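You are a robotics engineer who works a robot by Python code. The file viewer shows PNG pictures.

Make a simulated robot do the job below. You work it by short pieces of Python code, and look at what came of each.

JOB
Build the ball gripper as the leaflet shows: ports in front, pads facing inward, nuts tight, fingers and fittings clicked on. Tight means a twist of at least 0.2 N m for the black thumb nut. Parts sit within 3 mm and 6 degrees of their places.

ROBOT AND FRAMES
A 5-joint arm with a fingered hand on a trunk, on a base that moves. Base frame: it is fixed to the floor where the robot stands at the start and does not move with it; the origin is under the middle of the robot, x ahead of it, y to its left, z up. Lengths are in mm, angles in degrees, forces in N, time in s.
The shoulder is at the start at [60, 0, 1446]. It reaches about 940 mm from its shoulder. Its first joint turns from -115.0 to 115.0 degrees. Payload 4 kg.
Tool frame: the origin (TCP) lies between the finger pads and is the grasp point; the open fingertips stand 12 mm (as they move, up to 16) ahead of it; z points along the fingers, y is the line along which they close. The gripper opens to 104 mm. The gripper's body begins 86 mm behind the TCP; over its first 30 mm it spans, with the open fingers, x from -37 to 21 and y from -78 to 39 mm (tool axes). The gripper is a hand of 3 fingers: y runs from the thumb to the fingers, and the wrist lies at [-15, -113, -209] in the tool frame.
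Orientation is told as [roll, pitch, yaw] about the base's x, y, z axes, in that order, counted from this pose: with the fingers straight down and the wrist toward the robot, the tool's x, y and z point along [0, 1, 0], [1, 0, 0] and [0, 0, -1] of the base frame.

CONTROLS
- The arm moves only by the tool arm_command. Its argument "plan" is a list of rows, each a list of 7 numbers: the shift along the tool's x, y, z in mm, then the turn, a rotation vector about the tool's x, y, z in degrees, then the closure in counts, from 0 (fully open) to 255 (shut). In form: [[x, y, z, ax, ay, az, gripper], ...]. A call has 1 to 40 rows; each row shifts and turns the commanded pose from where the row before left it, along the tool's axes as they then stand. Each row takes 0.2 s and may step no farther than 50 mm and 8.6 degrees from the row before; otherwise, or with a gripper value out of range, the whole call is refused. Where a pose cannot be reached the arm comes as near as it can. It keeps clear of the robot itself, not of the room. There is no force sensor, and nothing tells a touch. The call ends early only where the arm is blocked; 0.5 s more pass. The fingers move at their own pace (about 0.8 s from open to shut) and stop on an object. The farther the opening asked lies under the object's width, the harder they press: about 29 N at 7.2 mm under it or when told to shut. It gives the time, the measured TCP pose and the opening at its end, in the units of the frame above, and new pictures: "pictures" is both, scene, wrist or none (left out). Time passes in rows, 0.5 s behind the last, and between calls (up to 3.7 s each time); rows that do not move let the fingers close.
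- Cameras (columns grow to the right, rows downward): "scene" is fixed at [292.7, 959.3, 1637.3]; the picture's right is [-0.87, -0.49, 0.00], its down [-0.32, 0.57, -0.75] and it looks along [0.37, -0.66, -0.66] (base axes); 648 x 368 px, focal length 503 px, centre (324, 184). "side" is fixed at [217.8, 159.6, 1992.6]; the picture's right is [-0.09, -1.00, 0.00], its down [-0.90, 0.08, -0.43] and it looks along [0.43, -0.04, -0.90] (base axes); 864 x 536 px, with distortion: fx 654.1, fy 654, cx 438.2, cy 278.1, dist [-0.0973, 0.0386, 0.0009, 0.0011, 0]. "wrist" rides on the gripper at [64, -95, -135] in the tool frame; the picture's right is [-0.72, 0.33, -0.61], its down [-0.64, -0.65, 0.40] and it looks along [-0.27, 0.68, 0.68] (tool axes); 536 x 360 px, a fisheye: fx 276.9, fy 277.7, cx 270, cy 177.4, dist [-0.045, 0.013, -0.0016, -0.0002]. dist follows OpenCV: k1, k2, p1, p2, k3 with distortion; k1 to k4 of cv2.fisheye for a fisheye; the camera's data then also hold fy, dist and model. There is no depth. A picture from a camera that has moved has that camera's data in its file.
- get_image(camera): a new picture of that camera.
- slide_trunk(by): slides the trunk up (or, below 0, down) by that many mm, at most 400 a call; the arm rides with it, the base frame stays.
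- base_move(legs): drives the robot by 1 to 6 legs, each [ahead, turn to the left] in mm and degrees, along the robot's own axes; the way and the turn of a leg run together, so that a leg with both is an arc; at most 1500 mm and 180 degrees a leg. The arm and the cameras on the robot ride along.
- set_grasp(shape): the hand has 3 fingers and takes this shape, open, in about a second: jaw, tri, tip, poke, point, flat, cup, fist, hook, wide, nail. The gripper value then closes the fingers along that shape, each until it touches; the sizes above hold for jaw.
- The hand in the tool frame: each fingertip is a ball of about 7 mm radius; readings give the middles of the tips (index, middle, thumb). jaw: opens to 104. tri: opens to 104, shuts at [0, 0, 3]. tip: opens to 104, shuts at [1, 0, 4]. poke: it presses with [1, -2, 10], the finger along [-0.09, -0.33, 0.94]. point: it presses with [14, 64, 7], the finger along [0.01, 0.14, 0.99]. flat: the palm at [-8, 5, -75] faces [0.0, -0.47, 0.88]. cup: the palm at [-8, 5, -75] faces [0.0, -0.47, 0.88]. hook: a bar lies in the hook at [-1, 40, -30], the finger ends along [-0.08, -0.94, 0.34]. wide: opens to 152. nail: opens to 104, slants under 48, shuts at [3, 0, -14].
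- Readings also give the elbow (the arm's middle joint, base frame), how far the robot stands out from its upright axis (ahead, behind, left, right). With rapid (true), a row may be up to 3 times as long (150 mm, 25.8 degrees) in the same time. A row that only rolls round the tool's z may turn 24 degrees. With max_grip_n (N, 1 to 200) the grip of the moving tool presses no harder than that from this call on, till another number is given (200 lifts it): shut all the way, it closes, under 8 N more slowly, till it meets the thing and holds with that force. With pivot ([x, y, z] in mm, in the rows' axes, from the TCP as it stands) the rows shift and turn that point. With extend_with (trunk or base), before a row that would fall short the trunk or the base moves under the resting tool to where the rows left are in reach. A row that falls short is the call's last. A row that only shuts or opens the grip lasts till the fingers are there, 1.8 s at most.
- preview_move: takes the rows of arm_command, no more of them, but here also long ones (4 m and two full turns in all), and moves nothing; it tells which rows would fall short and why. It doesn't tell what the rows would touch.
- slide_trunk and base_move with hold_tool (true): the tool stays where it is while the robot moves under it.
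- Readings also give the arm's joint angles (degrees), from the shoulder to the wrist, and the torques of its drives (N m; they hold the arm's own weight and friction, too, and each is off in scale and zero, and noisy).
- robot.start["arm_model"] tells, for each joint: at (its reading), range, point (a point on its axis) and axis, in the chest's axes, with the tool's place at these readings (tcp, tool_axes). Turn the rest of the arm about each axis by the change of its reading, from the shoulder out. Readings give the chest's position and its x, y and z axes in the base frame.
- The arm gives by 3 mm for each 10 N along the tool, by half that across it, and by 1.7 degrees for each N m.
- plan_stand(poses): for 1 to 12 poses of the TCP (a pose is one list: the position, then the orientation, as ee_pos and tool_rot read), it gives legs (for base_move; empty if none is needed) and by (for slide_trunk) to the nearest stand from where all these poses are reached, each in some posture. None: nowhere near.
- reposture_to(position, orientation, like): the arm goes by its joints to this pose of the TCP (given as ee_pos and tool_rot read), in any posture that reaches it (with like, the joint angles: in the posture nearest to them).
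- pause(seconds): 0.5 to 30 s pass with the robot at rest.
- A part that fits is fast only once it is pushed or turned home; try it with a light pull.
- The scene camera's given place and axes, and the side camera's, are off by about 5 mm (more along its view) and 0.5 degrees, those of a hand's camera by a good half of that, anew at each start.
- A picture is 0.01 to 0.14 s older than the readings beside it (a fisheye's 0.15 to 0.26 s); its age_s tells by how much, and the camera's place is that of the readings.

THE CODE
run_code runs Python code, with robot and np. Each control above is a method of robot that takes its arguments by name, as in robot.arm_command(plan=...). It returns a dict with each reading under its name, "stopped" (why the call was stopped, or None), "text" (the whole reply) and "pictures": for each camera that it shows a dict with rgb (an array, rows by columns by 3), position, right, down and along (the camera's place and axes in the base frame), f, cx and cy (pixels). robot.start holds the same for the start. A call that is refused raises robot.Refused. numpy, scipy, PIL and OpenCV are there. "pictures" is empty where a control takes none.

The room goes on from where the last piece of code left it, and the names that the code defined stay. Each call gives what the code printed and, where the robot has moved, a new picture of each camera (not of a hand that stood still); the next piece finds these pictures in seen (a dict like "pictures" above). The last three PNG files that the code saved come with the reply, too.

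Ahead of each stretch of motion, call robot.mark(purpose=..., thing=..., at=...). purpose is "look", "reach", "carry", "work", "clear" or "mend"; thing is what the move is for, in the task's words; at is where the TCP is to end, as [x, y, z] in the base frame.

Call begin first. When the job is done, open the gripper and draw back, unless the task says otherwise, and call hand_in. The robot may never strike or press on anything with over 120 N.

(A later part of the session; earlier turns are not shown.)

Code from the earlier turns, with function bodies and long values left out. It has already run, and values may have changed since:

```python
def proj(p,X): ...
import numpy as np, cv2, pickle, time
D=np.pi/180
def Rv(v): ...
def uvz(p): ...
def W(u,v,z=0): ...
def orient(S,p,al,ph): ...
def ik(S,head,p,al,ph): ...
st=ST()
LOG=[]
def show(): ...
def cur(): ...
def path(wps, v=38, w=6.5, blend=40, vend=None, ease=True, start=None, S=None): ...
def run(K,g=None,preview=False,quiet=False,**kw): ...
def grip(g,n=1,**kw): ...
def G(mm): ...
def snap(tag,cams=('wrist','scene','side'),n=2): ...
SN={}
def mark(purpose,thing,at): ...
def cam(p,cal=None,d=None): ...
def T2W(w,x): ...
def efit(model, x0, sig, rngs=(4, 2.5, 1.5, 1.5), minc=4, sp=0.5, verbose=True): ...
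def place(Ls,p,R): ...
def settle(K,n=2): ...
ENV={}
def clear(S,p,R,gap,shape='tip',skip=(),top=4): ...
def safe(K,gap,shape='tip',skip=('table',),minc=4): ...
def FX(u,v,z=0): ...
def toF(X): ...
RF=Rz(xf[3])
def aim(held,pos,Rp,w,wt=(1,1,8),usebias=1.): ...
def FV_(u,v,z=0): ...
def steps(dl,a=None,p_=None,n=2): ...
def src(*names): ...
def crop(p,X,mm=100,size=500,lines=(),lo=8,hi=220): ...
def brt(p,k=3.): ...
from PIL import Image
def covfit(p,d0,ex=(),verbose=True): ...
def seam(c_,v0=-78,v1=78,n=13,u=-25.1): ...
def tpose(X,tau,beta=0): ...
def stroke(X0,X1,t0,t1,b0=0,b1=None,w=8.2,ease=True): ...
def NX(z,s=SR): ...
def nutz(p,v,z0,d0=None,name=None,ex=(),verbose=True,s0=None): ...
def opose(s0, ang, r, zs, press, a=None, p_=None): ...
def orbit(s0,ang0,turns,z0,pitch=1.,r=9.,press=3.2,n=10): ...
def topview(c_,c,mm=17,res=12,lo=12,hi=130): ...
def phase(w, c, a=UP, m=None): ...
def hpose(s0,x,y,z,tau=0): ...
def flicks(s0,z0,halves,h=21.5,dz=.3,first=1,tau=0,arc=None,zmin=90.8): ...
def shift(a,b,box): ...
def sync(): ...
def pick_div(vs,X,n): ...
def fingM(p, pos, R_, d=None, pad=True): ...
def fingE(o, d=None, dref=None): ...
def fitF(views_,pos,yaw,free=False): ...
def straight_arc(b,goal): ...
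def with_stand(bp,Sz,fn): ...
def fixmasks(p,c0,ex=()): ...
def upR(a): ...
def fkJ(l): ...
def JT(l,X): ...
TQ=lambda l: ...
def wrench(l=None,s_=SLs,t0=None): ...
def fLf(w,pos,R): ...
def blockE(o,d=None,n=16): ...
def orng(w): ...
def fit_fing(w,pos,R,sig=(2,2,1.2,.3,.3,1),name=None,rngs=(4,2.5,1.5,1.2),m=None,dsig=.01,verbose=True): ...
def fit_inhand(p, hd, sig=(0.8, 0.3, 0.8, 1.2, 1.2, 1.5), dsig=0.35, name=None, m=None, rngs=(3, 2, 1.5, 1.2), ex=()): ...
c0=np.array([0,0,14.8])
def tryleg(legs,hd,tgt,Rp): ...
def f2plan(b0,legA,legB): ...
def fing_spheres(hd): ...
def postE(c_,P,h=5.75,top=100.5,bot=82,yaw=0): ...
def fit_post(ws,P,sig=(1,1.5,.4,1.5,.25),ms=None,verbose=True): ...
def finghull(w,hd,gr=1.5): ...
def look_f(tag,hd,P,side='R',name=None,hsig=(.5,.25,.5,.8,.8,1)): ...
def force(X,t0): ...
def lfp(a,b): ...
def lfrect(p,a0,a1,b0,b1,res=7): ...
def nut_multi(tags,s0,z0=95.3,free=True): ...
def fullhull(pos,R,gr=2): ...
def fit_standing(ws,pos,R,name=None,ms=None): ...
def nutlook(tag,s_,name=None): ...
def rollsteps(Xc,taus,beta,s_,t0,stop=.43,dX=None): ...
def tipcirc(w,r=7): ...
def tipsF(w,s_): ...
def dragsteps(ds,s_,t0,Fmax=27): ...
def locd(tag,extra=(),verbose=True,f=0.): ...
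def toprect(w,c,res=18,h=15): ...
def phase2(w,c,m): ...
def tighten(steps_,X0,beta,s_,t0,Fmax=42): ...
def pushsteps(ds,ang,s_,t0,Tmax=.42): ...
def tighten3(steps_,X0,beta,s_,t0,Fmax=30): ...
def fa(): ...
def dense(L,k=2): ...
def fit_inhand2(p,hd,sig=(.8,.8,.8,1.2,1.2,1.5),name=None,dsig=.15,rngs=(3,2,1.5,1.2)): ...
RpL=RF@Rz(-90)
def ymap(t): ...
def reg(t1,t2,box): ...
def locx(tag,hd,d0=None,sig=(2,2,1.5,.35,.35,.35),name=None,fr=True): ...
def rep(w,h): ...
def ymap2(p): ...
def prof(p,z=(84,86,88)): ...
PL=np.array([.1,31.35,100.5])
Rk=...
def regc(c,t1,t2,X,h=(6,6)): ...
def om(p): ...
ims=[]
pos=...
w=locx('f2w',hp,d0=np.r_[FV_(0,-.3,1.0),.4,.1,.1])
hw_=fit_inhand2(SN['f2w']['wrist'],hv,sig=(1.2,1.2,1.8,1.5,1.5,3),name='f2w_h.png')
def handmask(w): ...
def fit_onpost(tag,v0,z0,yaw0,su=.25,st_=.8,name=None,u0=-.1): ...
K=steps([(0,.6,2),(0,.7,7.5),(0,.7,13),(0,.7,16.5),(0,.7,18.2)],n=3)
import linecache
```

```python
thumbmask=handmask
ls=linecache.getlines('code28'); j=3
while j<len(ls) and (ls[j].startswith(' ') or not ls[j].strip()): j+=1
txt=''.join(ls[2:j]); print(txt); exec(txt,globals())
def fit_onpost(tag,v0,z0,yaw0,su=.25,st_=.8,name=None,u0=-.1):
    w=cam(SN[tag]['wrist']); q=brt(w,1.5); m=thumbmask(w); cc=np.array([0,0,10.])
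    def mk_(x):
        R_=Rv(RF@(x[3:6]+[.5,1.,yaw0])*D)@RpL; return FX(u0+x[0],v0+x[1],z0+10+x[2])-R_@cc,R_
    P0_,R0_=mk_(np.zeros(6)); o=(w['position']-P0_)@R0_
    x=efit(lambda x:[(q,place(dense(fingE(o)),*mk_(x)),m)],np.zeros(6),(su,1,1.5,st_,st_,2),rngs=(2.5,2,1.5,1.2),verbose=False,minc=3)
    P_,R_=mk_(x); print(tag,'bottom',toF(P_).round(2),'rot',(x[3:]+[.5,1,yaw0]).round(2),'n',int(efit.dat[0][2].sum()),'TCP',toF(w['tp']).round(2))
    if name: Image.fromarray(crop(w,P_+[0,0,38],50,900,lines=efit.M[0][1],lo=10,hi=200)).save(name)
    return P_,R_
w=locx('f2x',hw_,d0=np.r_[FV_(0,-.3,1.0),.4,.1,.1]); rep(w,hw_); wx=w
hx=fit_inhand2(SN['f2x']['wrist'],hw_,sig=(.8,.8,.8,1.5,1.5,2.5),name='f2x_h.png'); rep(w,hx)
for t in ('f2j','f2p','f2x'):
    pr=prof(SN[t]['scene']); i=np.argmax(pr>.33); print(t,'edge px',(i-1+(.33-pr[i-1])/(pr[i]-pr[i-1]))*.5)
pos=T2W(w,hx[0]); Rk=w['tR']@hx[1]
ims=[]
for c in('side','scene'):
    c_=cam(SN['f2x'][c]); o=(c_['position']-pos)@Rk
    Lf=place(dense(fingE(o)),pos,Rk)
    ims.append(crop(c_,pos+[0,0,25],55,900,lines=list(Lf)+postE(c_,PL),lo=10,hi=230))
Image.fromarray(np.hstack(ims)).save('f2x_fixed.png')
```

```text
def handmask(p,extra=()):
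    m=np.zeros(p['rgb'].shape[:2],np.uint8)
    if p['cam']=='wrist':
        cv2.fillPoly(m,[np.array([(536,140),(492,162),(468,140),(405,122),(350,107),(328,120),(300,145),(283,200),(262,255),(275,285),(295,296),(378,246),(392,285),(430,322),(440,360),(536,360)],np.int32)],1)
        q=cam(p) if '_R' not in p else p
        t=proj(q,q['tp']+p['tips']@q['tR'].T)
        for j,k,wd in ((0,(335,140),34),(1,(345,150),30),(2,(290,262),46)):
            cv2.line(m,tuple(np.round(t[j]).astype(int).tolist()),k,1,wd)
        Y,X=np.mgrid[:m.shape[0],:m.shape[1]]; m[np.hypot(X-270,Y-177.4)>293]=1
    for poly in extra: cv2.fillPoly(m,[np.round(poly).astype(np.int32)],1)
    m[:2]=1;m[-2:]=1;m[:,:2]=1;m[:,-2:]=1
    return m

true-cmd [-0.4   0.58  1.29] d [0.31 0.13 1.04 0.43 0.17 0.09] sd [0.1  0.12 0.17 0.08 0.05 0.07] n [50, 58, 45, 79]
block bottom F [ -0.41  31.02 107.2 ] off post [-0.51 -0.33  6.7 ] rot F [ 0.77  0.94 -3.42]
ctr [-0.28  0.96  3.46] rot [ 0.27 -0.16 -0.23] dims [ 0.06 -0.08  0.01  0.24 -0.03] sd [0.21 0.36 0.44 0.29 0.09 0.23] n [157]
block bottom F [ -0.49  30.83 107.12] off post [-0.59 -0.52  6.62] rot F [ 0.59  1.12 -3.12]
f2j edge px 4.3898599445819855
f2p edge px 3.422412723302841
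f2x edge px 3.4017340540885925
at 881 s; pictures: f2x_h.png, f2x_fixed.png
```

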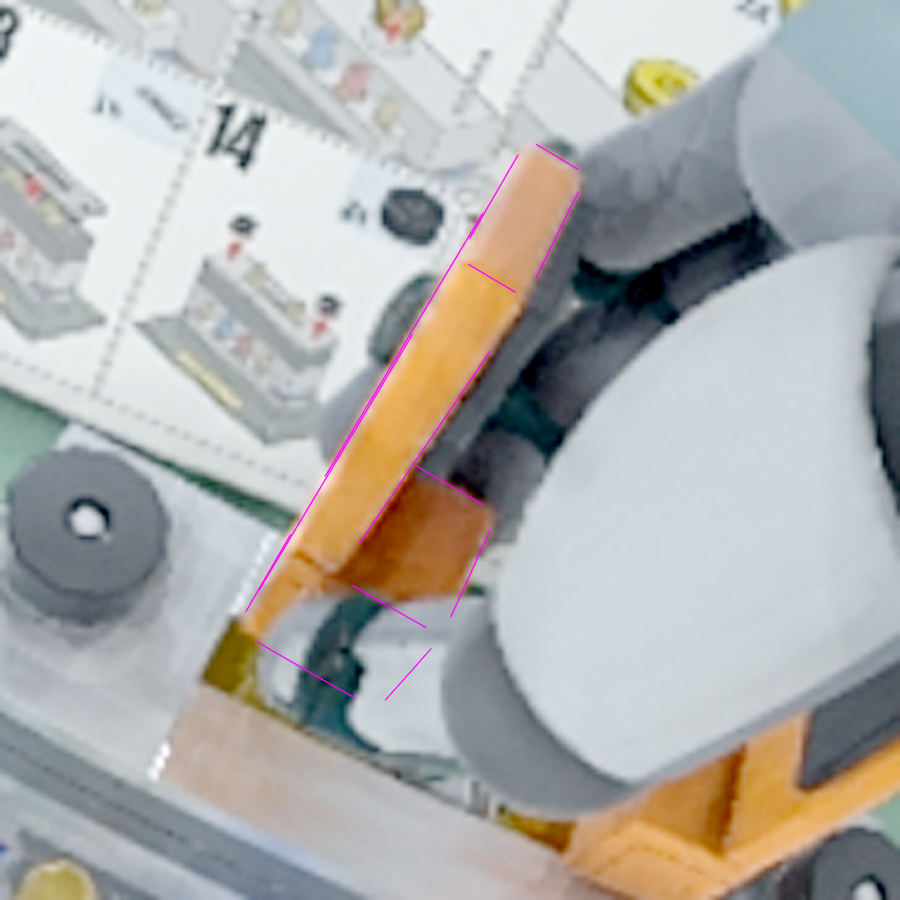

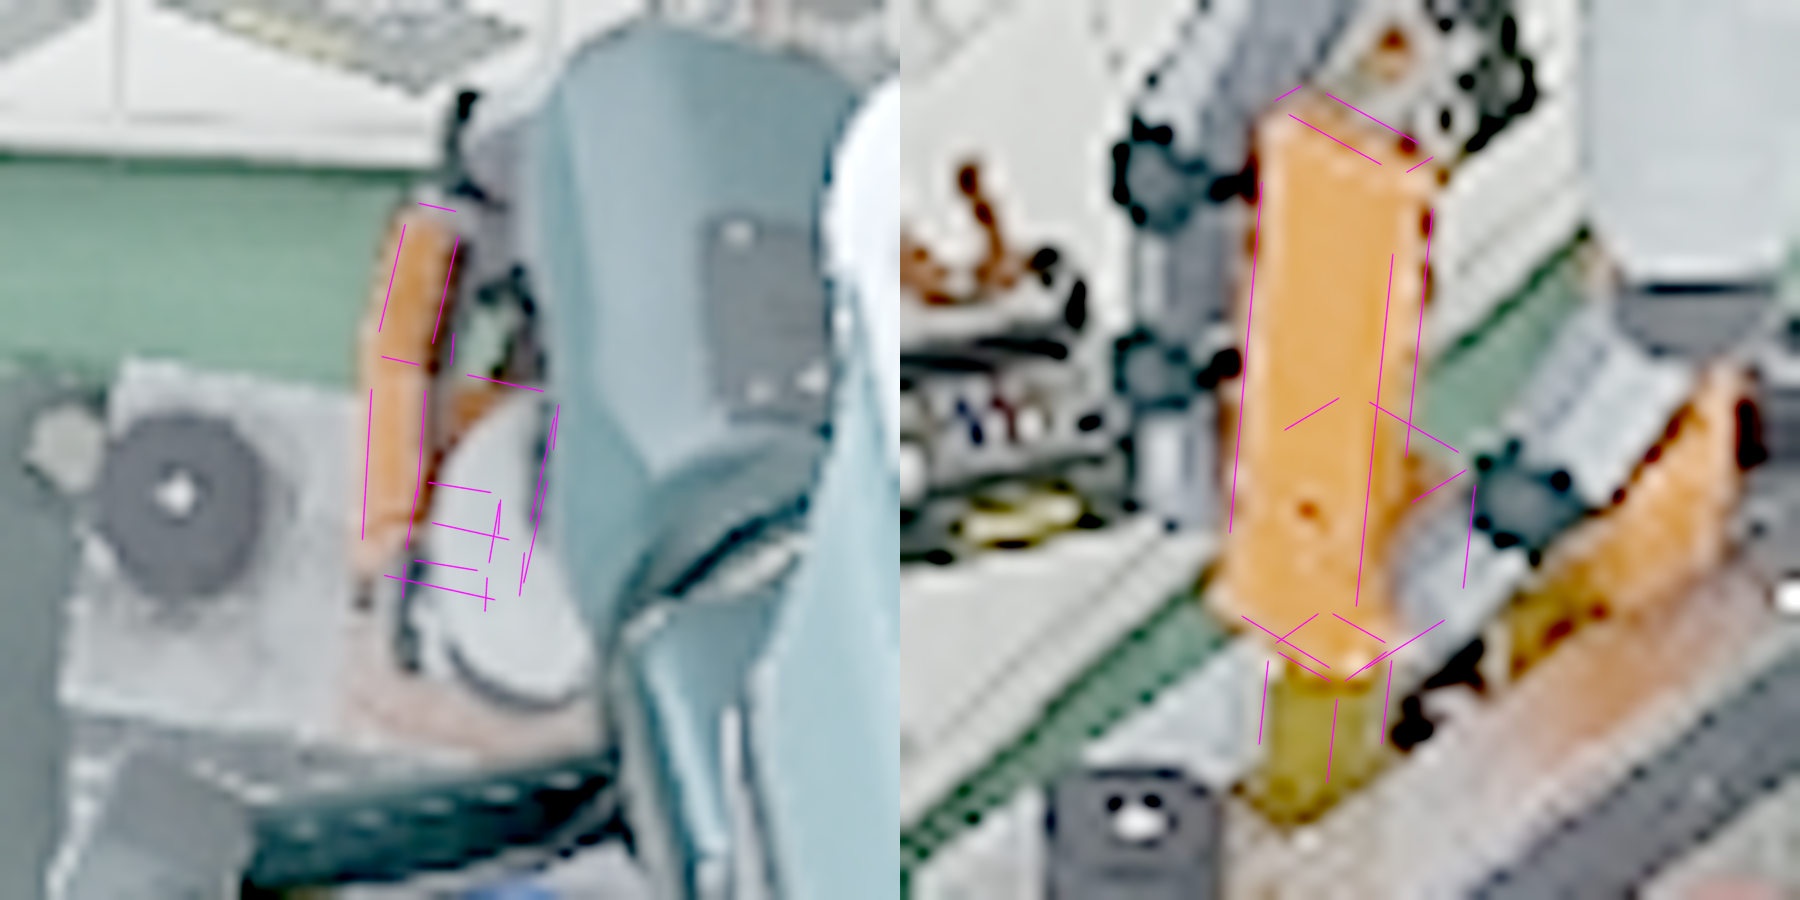

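```python
tp_=(st.tips-(hx[0]+hx[1]@c0))@hx[1]; print('tips in part frame',tp_.round(1))
Rb=Rv(RF@np.array([.6,1.0,-.5])*D)@RpL
gl,a,p_=aim(hx,FX(-1.0,30.9,102.3),Rb,wx,wt=(1,1,1.2))
k=cur(); mid=(k+np.r_[gl,a,p_])/2
K=settle(np.array([mid,np.r_[gl,a,p_]]),3)
HELD=fing_spheres(hx)
print(clear(st.S,gl-[0,0,21]+FV_(0,-2,0),orient(st.S,gl,a,p_)[0],28,'tri',('table','postL','stack'),6)[0])
mark('work','orange finger',FX(.1,31.3,99))
run(K)
tq2=TQ(LOG[-1])
snap('f2y',('wrist',),1)
w=locx('f2y',hx,d0=np.r_[FV_(0,-.3,1.0),.4,.1,.1]); rep(w,hx)
h3=fit_inhand2(SN['f2y']['wrist'],hx,sig=(.8,.8,.8,1.5,1.5,2)); rep(w,h3)
```

```text
tips in part frame [[-10.3  14.9   3.4]
 [  7.2  16.   -2.3]
 [  1.  -16.6  -0.2]]
aim: move [-0.67  0.45 -4.81] al,ph 42.67617092591018 25.47216273186759 rest rot [ 0.51 -1.29 -0.83]
[(13.3, 'fRblade', 'palm'), (15.4, 'nutL', 'index'), (26.1, 'fRblock', 'middle'), (39.5, 'silLp', 'thumb'), (40.0, 'bluep', 'thumb'), (50.8, 'redp', 'held')]
t 881.7 stop=None p [597.  102.3 953. ] uvz [550.62 252.37 953.  ] err(uvz) [-0.01  1.57 -0.03] erot [ 0.03 -0.15  0.05] gap 20.3
   al,ph,psi,off [42.83 25.58  6.18 -0.13] S [  69.27   36.42 1367.2 ] head 79.7 q [ 73.6  61.9 113.  -37.6  25.6] tq [ -0.32 -16.56  -2.54  -0.74   0.06] tips [[9.8, 16.4, 4.0], [-9.6, 16.1, 4.4], [1.3, -16.2, 2.4]]
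true-cmd [-0.11  0.33  0.66] d [-0.41 -1.17  0.69  0.6   0.12  0.27] sd [0.1  0.12 0.19 0.08 0.05 0.07] n [56, 57, 45, 68]
block bottom F [ -0.68  30.68 101.67] off post [-0.78 -0.67  1.17] rot F [-0.62  0.37 -1.21]
ctr [-0.22  1.12  3.82] rot [ 0.7  -0.05  0.11] dims [-0.13 -0.09 -0.    0.14 -0.01] sd [0.21 0.37 0.44 0.32 0.08 0.23] n [155]
block bottom F [ -0.68  30.82 101.35] off post [-0.78 -0.53  0.85] rot F [-0.7   1.07 -1.1 ]
at 882 s; pictures: scene, wrist, side
```

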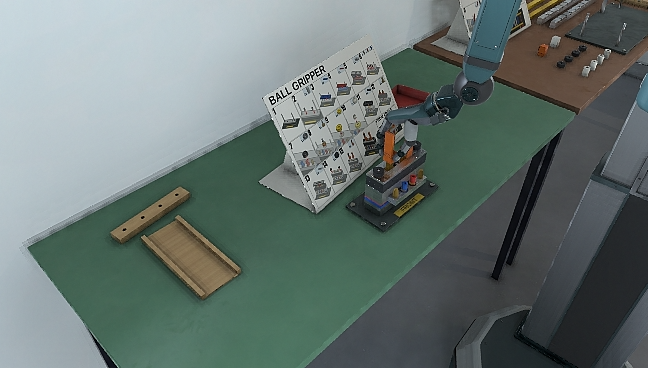

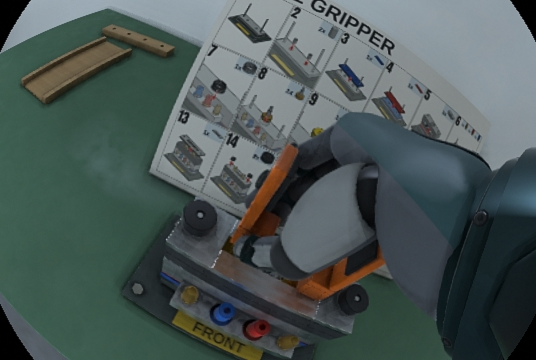

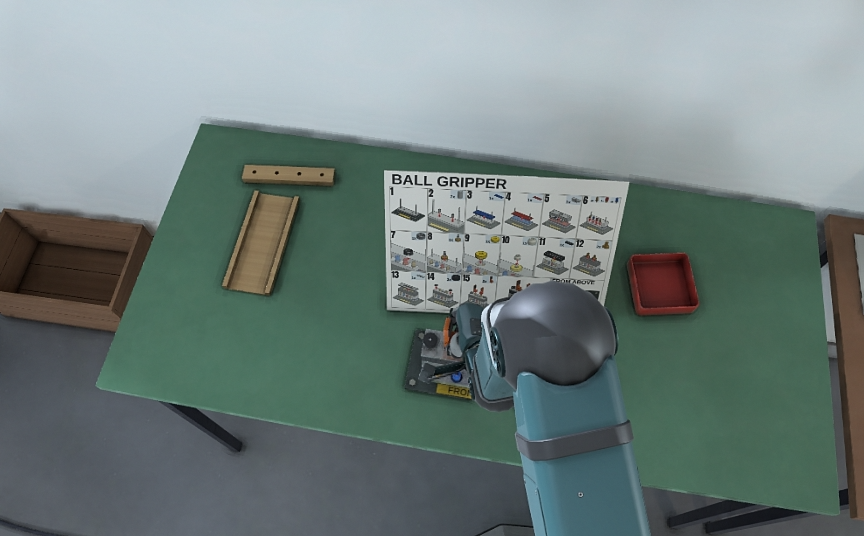

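```python
K=steps([(0.1,0,-2),(0.2,0,-4.5),(0.2,0,-6.5)],n=0)
run(K,quiet=True); F=force(st.p,tq2); print(uvz(st.p-st.cp))
if F[2]<3.5:
    K=steps([(0.2,.1,-4),(0.3,.2,-8),(0.3,.2,-11),(0.3,.2,-12.6)],n=3)
    run(K); F=force(st.p,tq2)
snap('f3a',('wrist',),1)
w=locx('f3a',hx,d0=np.r_[FV_(0,-.3,1.0),.4,.1,.1]); rep(w,hx)
Pq,Rq=fit_onpost('f3a',30.8,83,-1.1,name='f3a.png')
print('tips in part frame',((T2W(w,st.tips)-Pq)@Rq).round(1))
```

```text
F(u,v,z) [-0.3 -0.3  1. ] res [-0.06 -0.27 -0.09  0.01 -0.02]
[-0.44  0.48  0.27]
t 884.1 stop=None p [597.6 101.2 935.1] uvz [551.48 251.46 935.1 ] err(uvz) [0.35 0.46 1.17] erot [ 0.03 -0.15  0.04] gap 20.3
   al,ph,psi,off [42.83 25.47  6.02 -0.02] S [  69.2    36.29 1367.2 ] head 79.7 q [ 73.7  65.  110.8 -38.6  25.6] tq [ -0.67 -16.73  -2.47  -0.76   0.01] tips [[9.8, 16.4, 4.0], [-9.6, 16.1, 4.4], [1.3, -16.2, 2.4]]
   F(u,v,z) [ 0.2 -0.3 -0.1] res [-0.14 -0.18  0.02 -0.03 -0.06]
true-cmd [0.12 0.63 1.36] d [-0.18  0.22  0.19  0.43  0.26  0.11] sd [0.09 0.1  0.18 0.08 0.05 0.07] n [52, 58, 45, 56]
block bottom F [ 0.03 31.11 83.27] off post [ -0.07  -0.24 -17.23] rot F [-0.81  0.47 -1.37]
f3a bottom [-0.59 31.68 84.09] rot [-0.61  2.28 -1.8 ] n 158 TCP [ -0.94  30.53 101.41]
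tips in part frame [[ -9.9  14.9  17.8]
 [  8.4  16.   11.5]
 [  0.1 -17.1  14.1]]
at 884 s; pictures: scene, wrist, side, f3a.png
```

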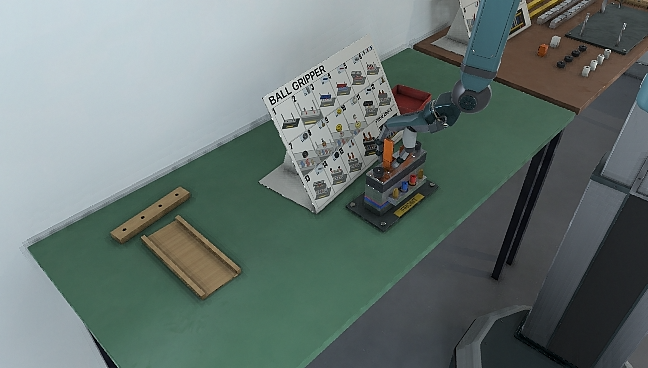

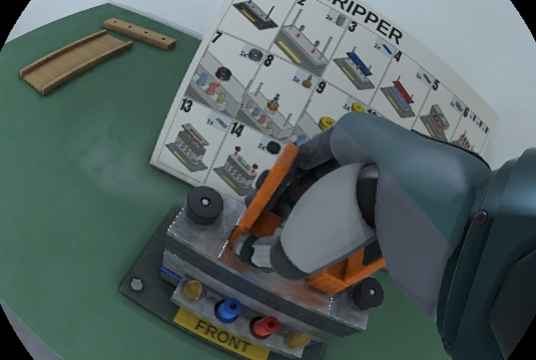

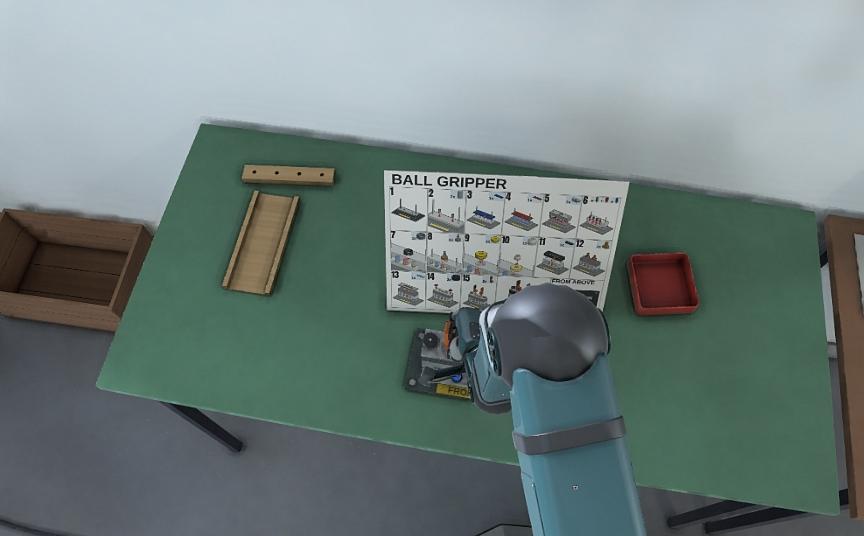

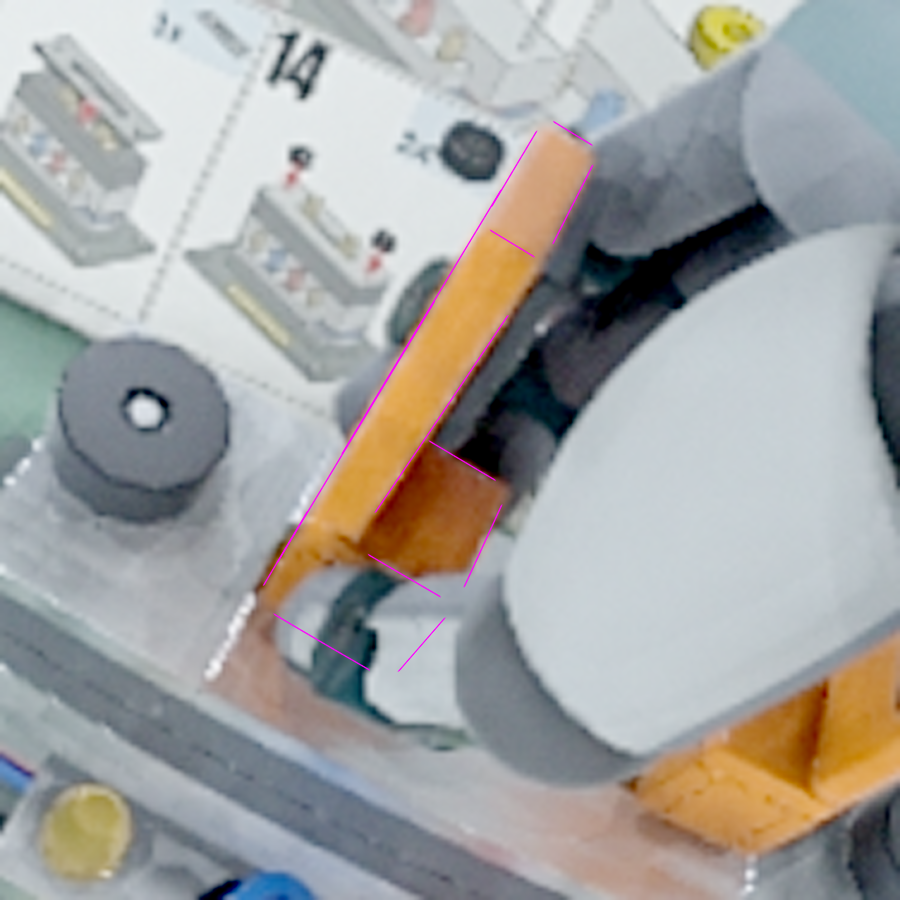

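```python
k=cur(); mark('work','orange finger',st.cp+FV_(0,-1.5,-1))
K=np.array([np.r_[st.cp+FV_(*d),k[3],k[4]] for d in((0,-.3,-.6),(0,-.3,-.7),(0,-1.7,-.9),(0,-1.7,-.9))])
run(K,g=[G(27)]*3+[G(25)],quiet=True)
grip(255,max_grip_n=26)
run(steps([(0,0,0)],n=0),quiet=True)
tq3=TQ(LOG[-1]); force(st.p,tq2); pA=st.cp.copy(); show()
snap('f3b',('wrist',),1)
w=locx('f3b',hx,d0=np.r_[FV_(0,-.3,1.0),.4,.1,.1])
Pq,Rq=fit_onpost('f3b',31,82.7,-1.1,name='f3b.png')
print('tips in part frame',((T2W(w,st.tips)-Pq)@Rq).round(1))
```

```text
t 886.5 stop=None p [596.5 100.4 934.3] uvz [550.63 250.4  934.3 ] err(uvz) [-0.51  1.11  1.27] erot [ 0.03 -0.15  0.12] gap 20.0
   al,ph,psi,off [42.83 25.48  5.94 -0.04] S [  69.26   36.42 1367.2 ] head 79.7 q [ 73.8  65.2 110.9 -38.9  25.4] tq [ -0.23 -17.03  -2.35  -0.62   0.02] tips [[8.5, 16.9, 4.0], [-9.9, 15.5, 3.1], [0.5, -15.0, 2.3]]
   F(u,v,z) [-1.   0.2  1.6] res [-0.03 -0.3  -0.12  0.02 -0.01]
t 887.1 stop=None p [596.   99.  932.3] uvz [550.5  248.92 932.3 ] err(uvz) [-0.63 -0.38 -0.73] erot [-0.07 -0.15  0.11] gap 18.9
   al,ph,psi,off [42.79 25.31  5.79 -0.  ] S [  69.17   36.39 1367.2 ] head 79.7 q [ 73.9  65.2 110.8 -38.8  25.4] tq [ -0.04 -16.36  -2.78  -0.65   0.02] tips [[8.0, 16.4, 3.9], [-8.7, 16.4, 3.4], [0.5, -15.0, 2.3]]
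true-cmd [-0.67  0.5   1.03] d [0.19 0.85 1.76 0.46 0.08 0.22] sd [0.1  0.09 0.17 0.08 0.06 0.07] n [55, 60, 46, 52]
f3b bottom [-0.15 31.09 83.54] rot [ 0.17  1.05 -1.47] n 160 TCP [ -1.73  28.7  100.18]
tips in part frame [[ -7.1  14.3  16.3]
 [  9.   15.2  11.9]
 [  1.8 -16.7  13.6]]
at 887 s; pictures: scene, wrist, side, f3b.png
```

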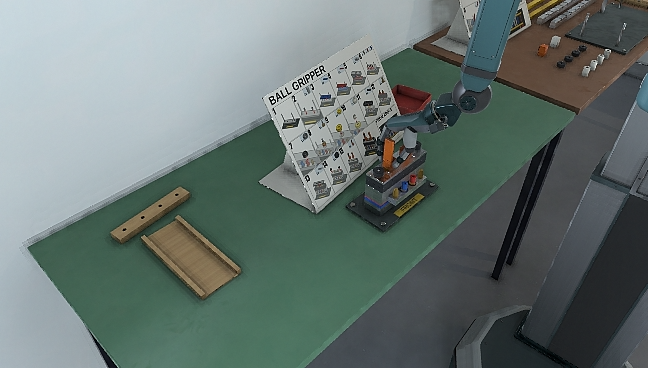

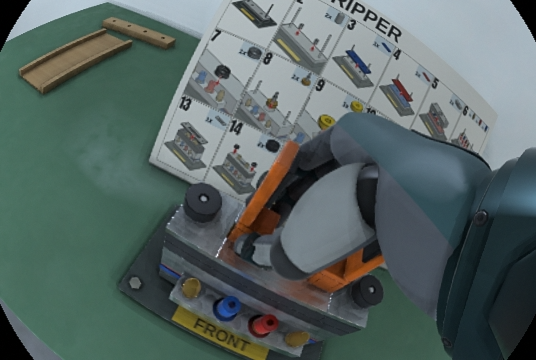

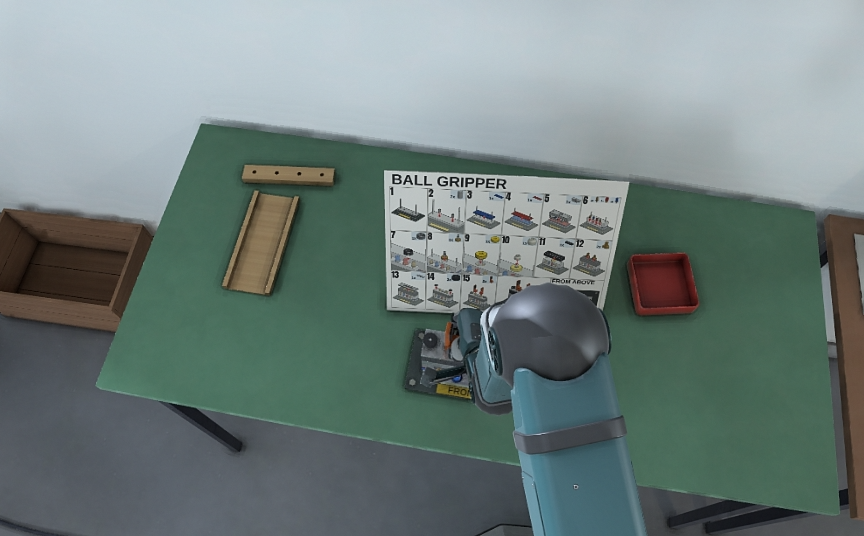

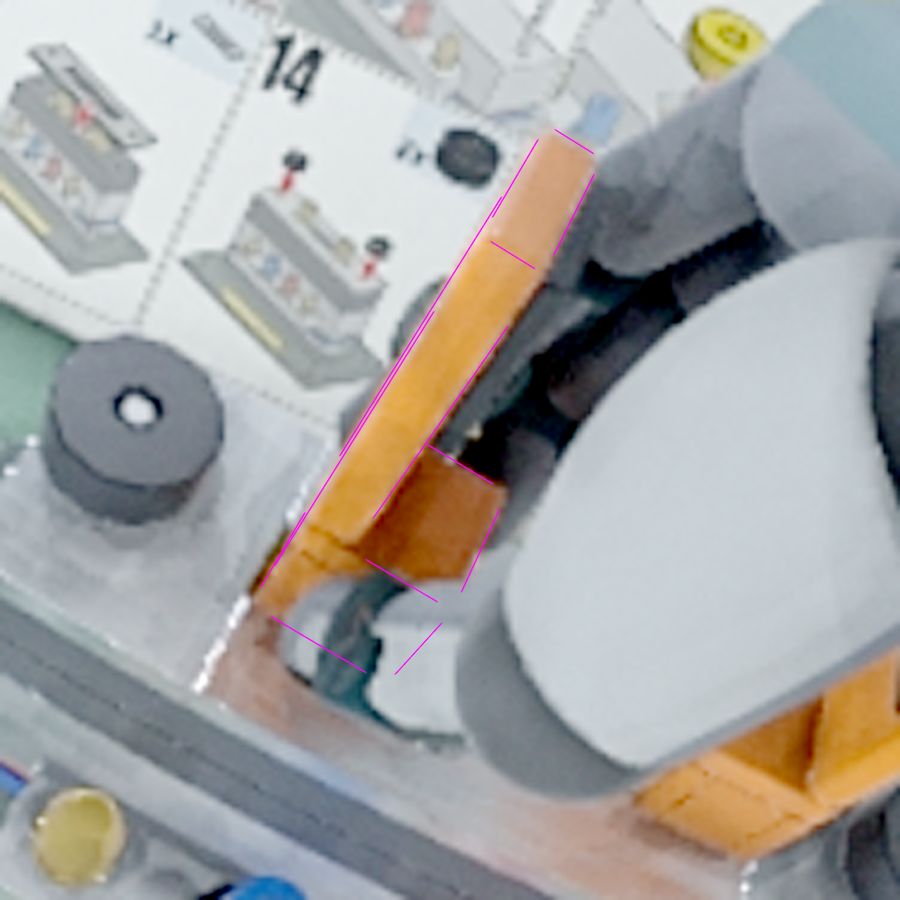

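```python
K=steps([(0.2,0,-2.5),(0.4,0,-5.5),(0.4,0,-8.3),(0.4,0,-10.6),(0.4,0,-12.2)],n=3)
run(K); F=force(st.p,tq2)
snap('f3c',('wrist',),1)
w=locx('f3c',hx,d0=np.r_[FV_(0,-1,1.0),.4,.1,.1])
Pq,Rq=fit_onpost('f3c',31,82,-1.5,name='f3c.png')
print('tips in part frame',((T2W(w,st.tips)-Pq)@Rq).round(1))
```

```text
t 888.8 stop=None p [596.3  99.8 928.7] uvz [550.59 249.77 928.7 ] err(uvz) [-0.95  0.47  7.87] erot [ 0.14 -0.45  0.14] gap 19.1
   al,ph,psi,off [43.14 25.47  5.95 -0.04] S [  67.54   35.13 1368.05] head 79.7 q [ 73.8  66.1 110.1 -39.4  25.4] tq [-0.91 -8.26 -0.44  1.4  -0.25] tips [[8.0, 16.4, 3.9], [-8.7, 16.4, 3.4], [1.5, -14.1, 1.8]]
   F(u,v,z) [-2.5 -2.2 18.9] res [-0.07 -0.39 -0.12  0.01 -0.03]
true-cmd [-0.71  0.37  9.95] d [ 0.21 -0.16  2.09  0.36 -0.06  0.09] sd [0.1  0.1  0.17 0.08 0.06 0.08] n [53, 60, 44, 49]
f3c bottom [-0.34 31.05 82.02] rot [ 0.43  1.65 -1.69] n 161 TCP [-1.37 28.58 96.9 ]
tips in part frame [[ -7.1  14.7  14.8]
 [  9.   15.7  10.4]
 [  1.  -15.4  12.4]]
at 889 s; pictures: scene, wrist, side, f3c.png
```

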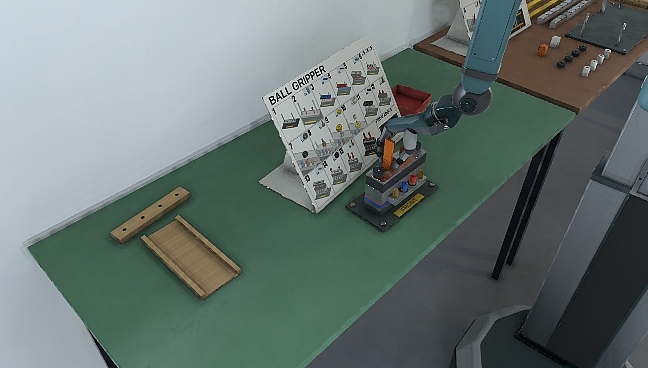

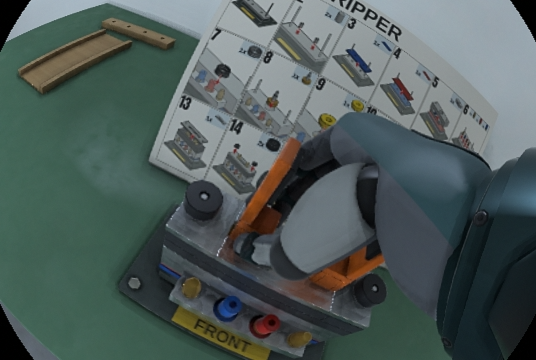

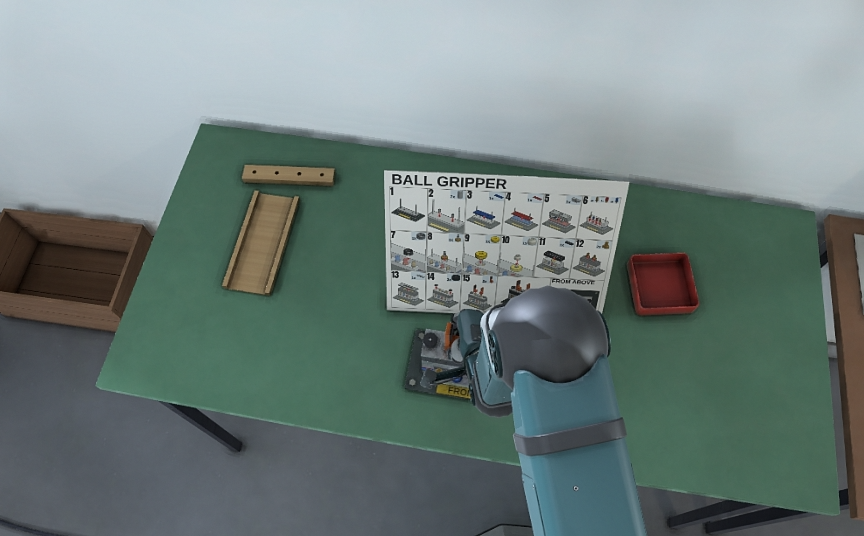

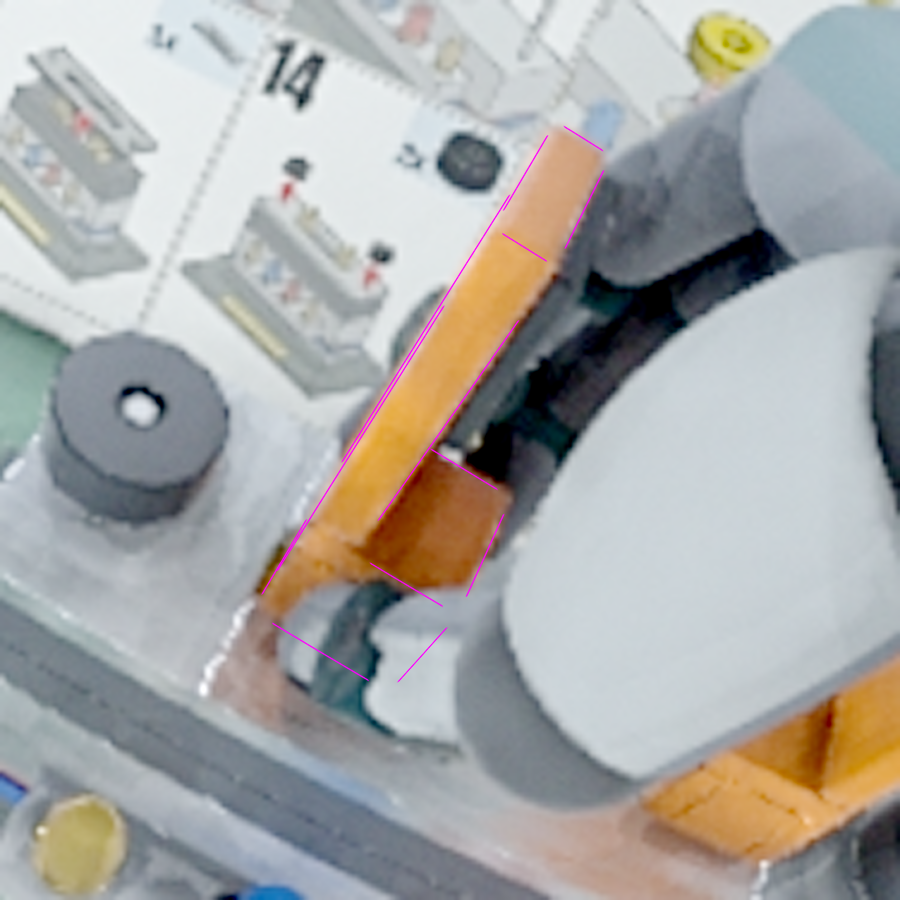

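```python
K=steps([(0.2,0.2,-1.6),(0.3,0.3,-3)],n=1)
run(K); F=force(st.p,tq2)
snap('f3d',('wrist',),1)
w=locx('f3d',hx,d0=np.r_[FV_(0,-1,1.0),.4,.1,.1])
Pq,Rq=fit_onpost('f3d',31,82,-1.5)
print('tips in part frame',((T2W(w,st.tips)-Pq)@Rq).round(1))
dz=(toF(w['tp'])[2]-toF(st.cp)[2])-1.2
print('deflection',dz)
```

```text
t 889.5 stop=None p [596.9  99.8 928.7] uvz [551.17 249.93 928.7 ] err(uvz) [-0.67  0.33 10.87] erot [-0.   -0.46  0.1 ] gap 19.3
   al,ph,psi,off [43.11 25.42  5.95 -0.12] S [  67.19   35.25 1368.05] head 79.7 q [ 73.9  66.4 109.9 -39.4  25.4] tq [ 0.21 -7.04 -0.68  1.47 -0.3 ] tips [[8.0, 16.4, 3.9], [-8.7, 16.4, 3.4], [1.8, -15.3, 1.7]]
   F(u,v,z) [-4.8 -1.  22. ] res [-0.02  0.01  0.02 -0.01 -0.01]
true-cmd [-0.98 -0.03 12.47] d [-0.39 -0.26  1.6   0.4  -0.15  0.14] sd [0.1  0.09 0.17 0.08 0.06 0.07] n [49, 59, 47, 47]
f3d bottom [-0.01 31.15 82.19] rot [ 0.46  1.13 -1.86] n 168 TCP [-1.34 28.48 96.42]
tips in part frame [[ -6.9  14.5  14. ]
 [  9.1  15.6   9.7]
 [  1.1 -16.8  12. ]]
deflection 11.267324133673856
at 890 s; pictures: scene, wrist, side
```

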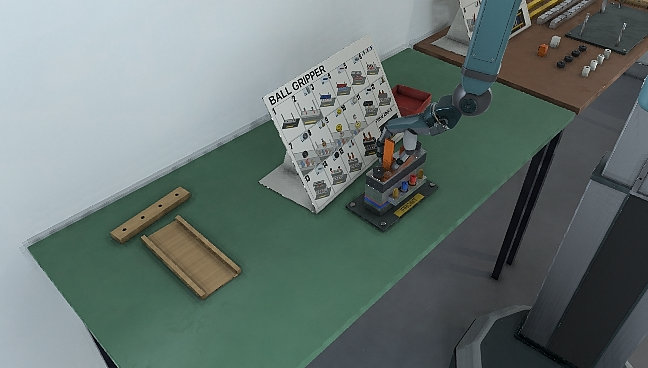

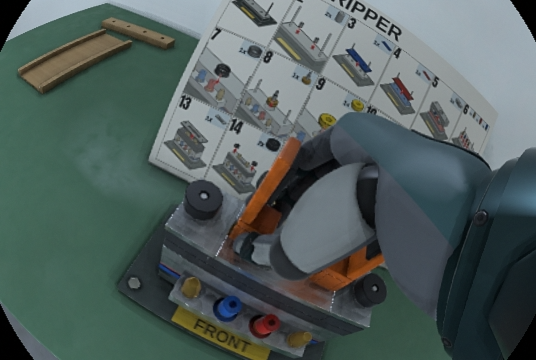

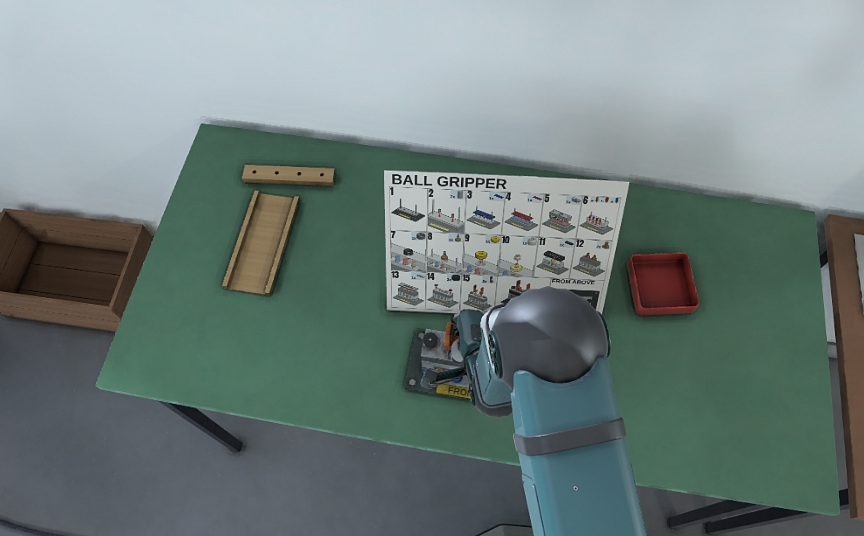

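```python
K=steps([(-.1,0,4),(-.3,-.1,8.3),(-.4,-.2,11),(-.4,-.2,12)],n=3)
run(K); F=force(st.p,tq2)
snap('f3e',('wrist','scene'),2)
w=locx('f3e',hx,d0=np.r_[FV_(0,-.5,1.0),.4,.1,.1])
Pq,Rq=fit_onpost('f3e',31,82.6,-1.5)
print('tips in part frame',((T2W(w,st.tips)-Pq)@Rq).round(1))
tq_up=np.mean([[-0.42,-17.03,-2.81,-0.76,0.06],[-0.28,-16.74,-2.88,-0.75,0.02],[-0.59,-16.33,-2.89,-0.63,0.04],[-0.36,-16.23,-2.97,-0.71,0.04]],0)
force(st.p,tq_up)
```

```text
t 891.6 stop=None p [596.5  98.9 929.7] uvz [551.01 248.95 929.7 ] err(uvz) [-0.42 -0.44 -0.13] erot [-0.09 -0.16  0.11] gap 18.7
   al,ph,psi,off [42.79 25.33  5.82 -0.02] S [  67.85   35.53 1365.69] head 79.7 q [ 74.   65.8 110.5 -39.1  25.3] tq [  0.4  -15.68  -1.93  -0.43  -0.03] tips [[8.0, 16.4, 3.9], [-8.7, 16.4, 3.4], [1.7, -14.9, 2.1]]
   F(u,v,z) [0.1 1.6 1.3] res [-0.03 -0.1  -0.02 -0.   -0.01]
true-cmd [-0.53  0.03  0.83] d [0.02 0.49 0.96 0.33 0.03 0.16] sd [0.1  0.09 0.17 0.08 0.06 0.07] n [53, 61, 46, 49]
f3e bottom [-0.06 31.14 82.61] rot [ 0.57  0.97 -1.88] n 162 TCP [-1.29 28.34 96.78]
tips in part frame [[ -6.8  14.6  13.8]
 [  9.3  15.7   9.5]
 [  1.2 -16.2  11.7]]
   F(u,v,z) [ 0.9  2.1 -0.1] res [ 0.01  0.22  0.09 -0.02  0.  ]
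at 892 s; pictures: scene, wrist, side
```

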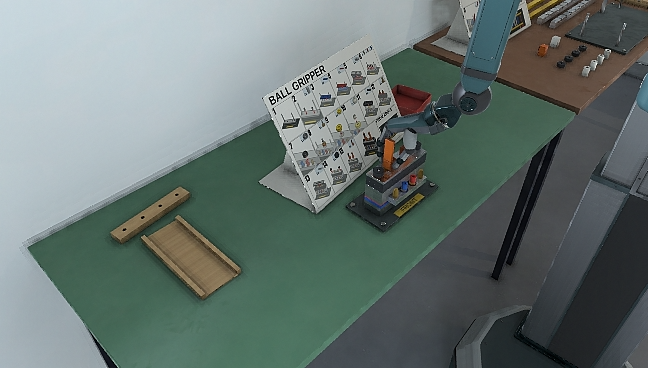

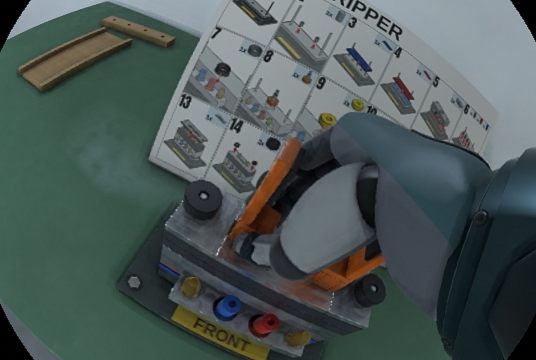

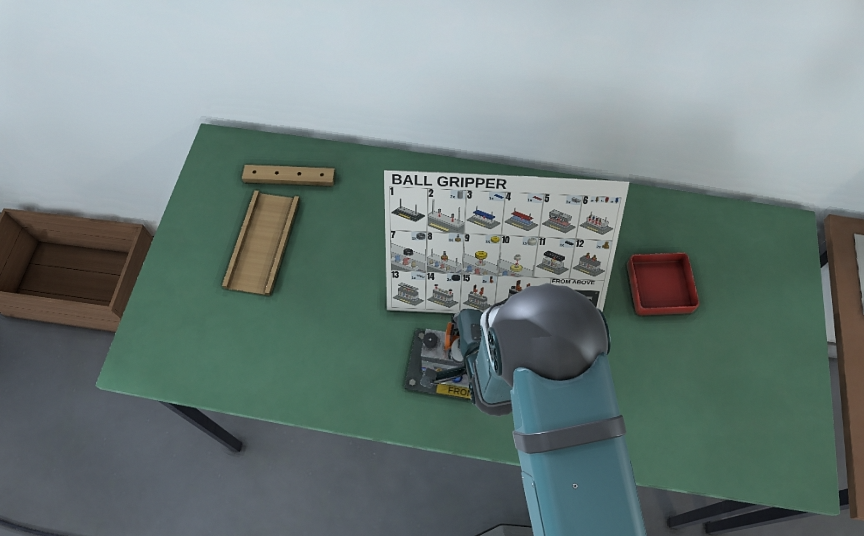

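```python
K=steps([(0,.4,1.4),(0,.6,2.7)],n=3)
run(K); F=force(st.p,tq_up)
snap('f3f',('wrist','scene'),2)
w=locx('f3f',hx,d0=np.r_[FV_(0,-.5,1.0),.4,.1,.1])
Pq,Rq=fit_onpost('f3f',31,83.5,-1.5,name='f3f.png')
print('tips in part frame',((T2W(w,st.tips)-Pq)@Rq).round(1))
```

```text
t 893.5 stop=None p [595.8  97.9 931.4] uvz [550.59 247.81 931.4 ] err(uvz) [-0.84 -2.19 -1.13] erot [-0.09 -0.06  0.05] gap 18.3
   al,ph,psi,off [42.7  25.29  5.74  0.06] S [  69.57   35.67 1365.49] head 79.7 q [ 74.   65.5 110.7 -38.9  25.3] tq [ -0.62 -19.76  -4.15  -1.54   0.18] tips [[8.0, 16.4, 3.9], [-8.7, 16.4, 3.4], [1.7, -14.9, 2.1]]
   F(u,v,z) [ 0.1 -0.4 -5.9] res [ 0.03 -0.05 -0.04  0.01  0.01]
true-cmd [-0.54 -1.43 -0.69] d [ 0.49  0.65  0.44  0.28 -0.03  0.12] sd [0.09 0.09 0.17 0.08 0.05 0.07] n [57, 61, 46, 49]
f3f bottom [-0.1  30.22 83.15] rot [ 0.51  1.05 -2.06] n 165 TCP [-1.3  27.47 97.95]
tips in part frame [[ -6.9  14.6  14.4]
 [  9.2  15.7  10.1]
 [  1.2 -16.2  12.3]]
at 893 s; pictures: scene, wrist, side, f3f.png
```

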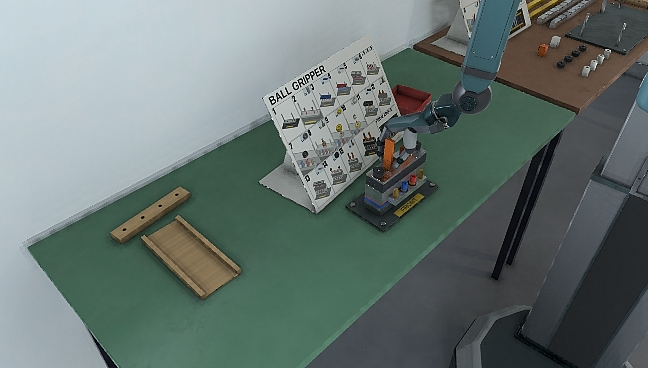

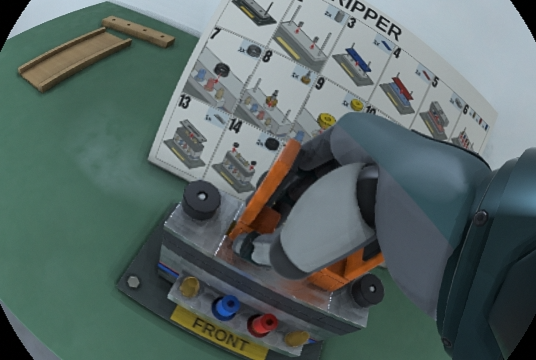

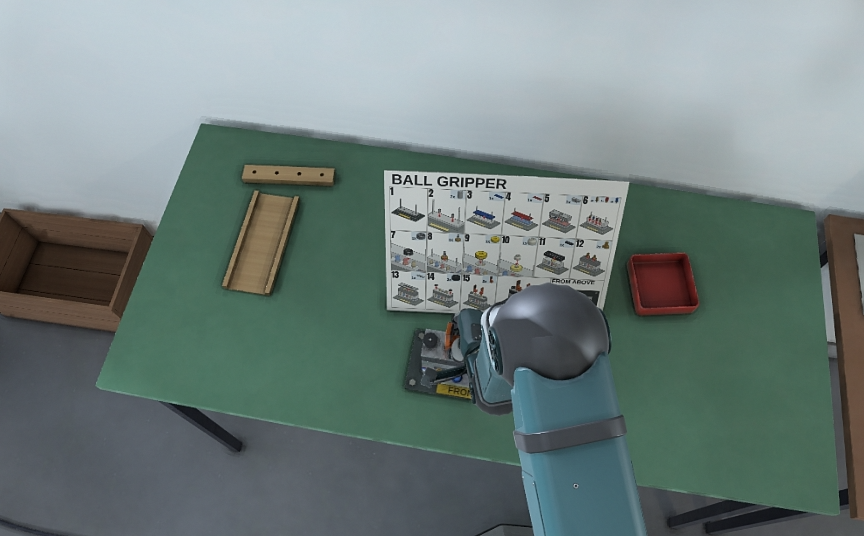

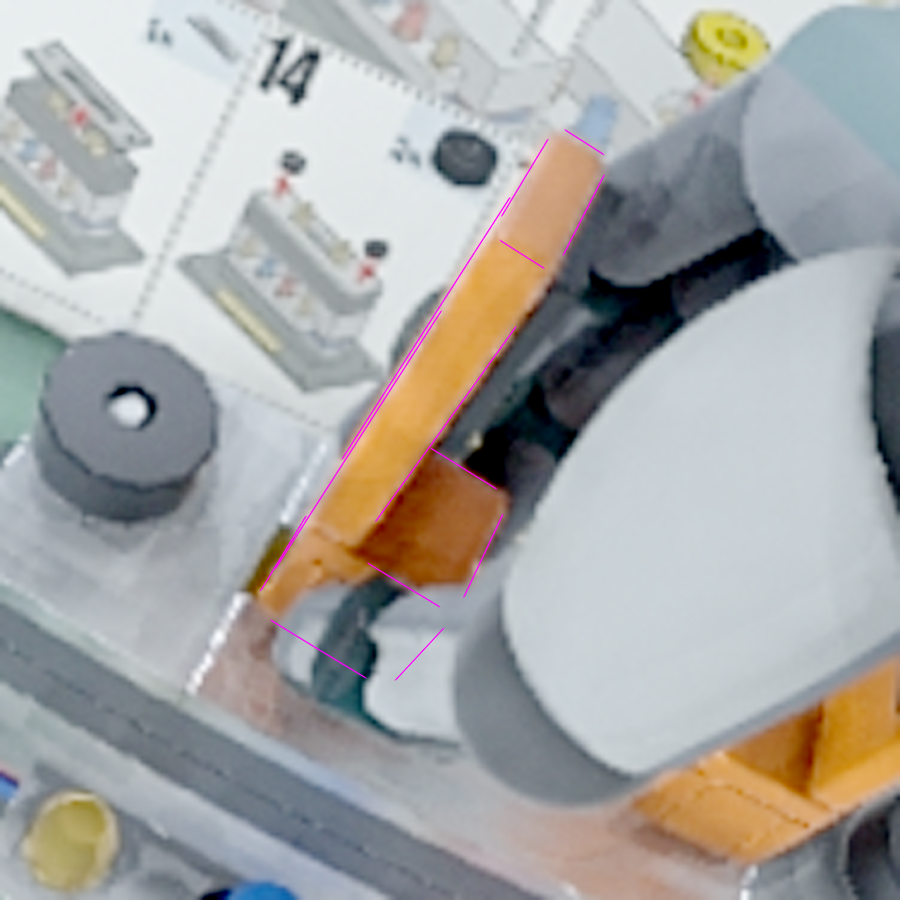

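```python
HELD=None
ENV.pop('postL',None)
ENV['fLblock']=(FX(0,30.6,82.7+12),RF.copy(),np.array([11.2,11.2,12.2]))
ENV['fLblade']=(FX(0,30.6+6.2,82.7+51),RF.copy(),np.array([11.2,5.3,27.5]))
k=cur(); a,p_=k[3],k[4]
def campix(P,a,p_,X):
    R=orient(st.S,P,a,p_)[0]; q=dict(SN['f3f']['wrist']); q['tp']=P; q['tR']=R; q.pop('d',None); c_=cam(q); return proj(c_,X).round()
X=np.array([FX(0,38,160),FX(0,-38,160),FX(0,70,90),FX(0,-70,90),FX(-40,48,30),FX(-40,-48,30)])
for c in[(400,160,1030),(420,120,1030),(380,140,1000),(400,100,1040),(440,100,1040),(380,80,1020)]:
    print(c,campix(W(*c),a,p_,X).tolist(),ik(st.S,st.head,W(*c),a,p_)['q'].round())
p0=st.cp+FV_(0,0,-2.2)
for dv in(0,-3):
    K=path([(p0+[0,0,100]+FV_(0,dv,0),a,p_)],start=np.r_[p0,a,p_],v=12)
    safe(K,46,'tri')
```

```text
(400, 160, 1030) [[206.0, 96.0], [265.0, 126.0], [172.0, 129.0], [267.0, 177.0], [166.0, 184.0], [228.0, 216.0]] [ 79.  47. 149. -59.  26.]
(420, 120, 1030) [[148.0, 92.0], [211.0, 117.0], [122.0, 129.0], [221.0, 170.0], [121.0, 186.0], [186.0, 214.0]] [ 86.  46. 148. -57.  26.]
(380, 140, 1000) [[198.0, 61.0], [258.0, 87.0], [164.0, 98.0], [261.0, 143.0], [158.0, 155.0], [222.0, 185.0]] [ 81.  55. 150. -68.  26.]
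(400, 100, 1040) [[132.0, 87.0], [191.0, 107.0], [109.0, 123.0], [203.0, 157.0], [110.0, 178.0], [172.0, 201.0]] [ 89.  45. 153. -60.  26.]
(440, 100, 1040) [[114.0, 106.0], [178.0, 128.0], [93.0, 144.0], [193.0, 180.0], [97.0, 201.0], [162.0, 226.0]] [ 89.  44. 147. -53.  26.]
(380, 80, 1020) [[117.0, 62.0], [175.0, 78.0], [95.0, 102.0], [188.0, 131.0], [96.0, 158.0], [158.0, 178.0]] [ 92.  52. 154. -68.  26.]
clear [(7.0, 'stack', 'middle', 0), (10.1, 'fLblade', 'index', 1), (10.1, 'fLblock', 'index', 0), (16.3, 'fRblade', 'palm', 0)] reach 454 n 11 OK (array([ 74.,  49., 111., -39.,  26.]), array([ 74.,  65., 120., -31.,  26.]))
clear [(7.0, 'stack', 'middle', 0), (10.1, 'fLblade', 'index', 1), (10.1, 'fLblock', 'index', 0), (16.1, 'fRblade', 'palm', 0)] reach 454 n 11 OK (array([ 74.,  49., 111., -39.,  26.]), array([ 74.,  65., 120., -32.,  26.]))
at 893 s; pictures: none, as the robot has not moved
```

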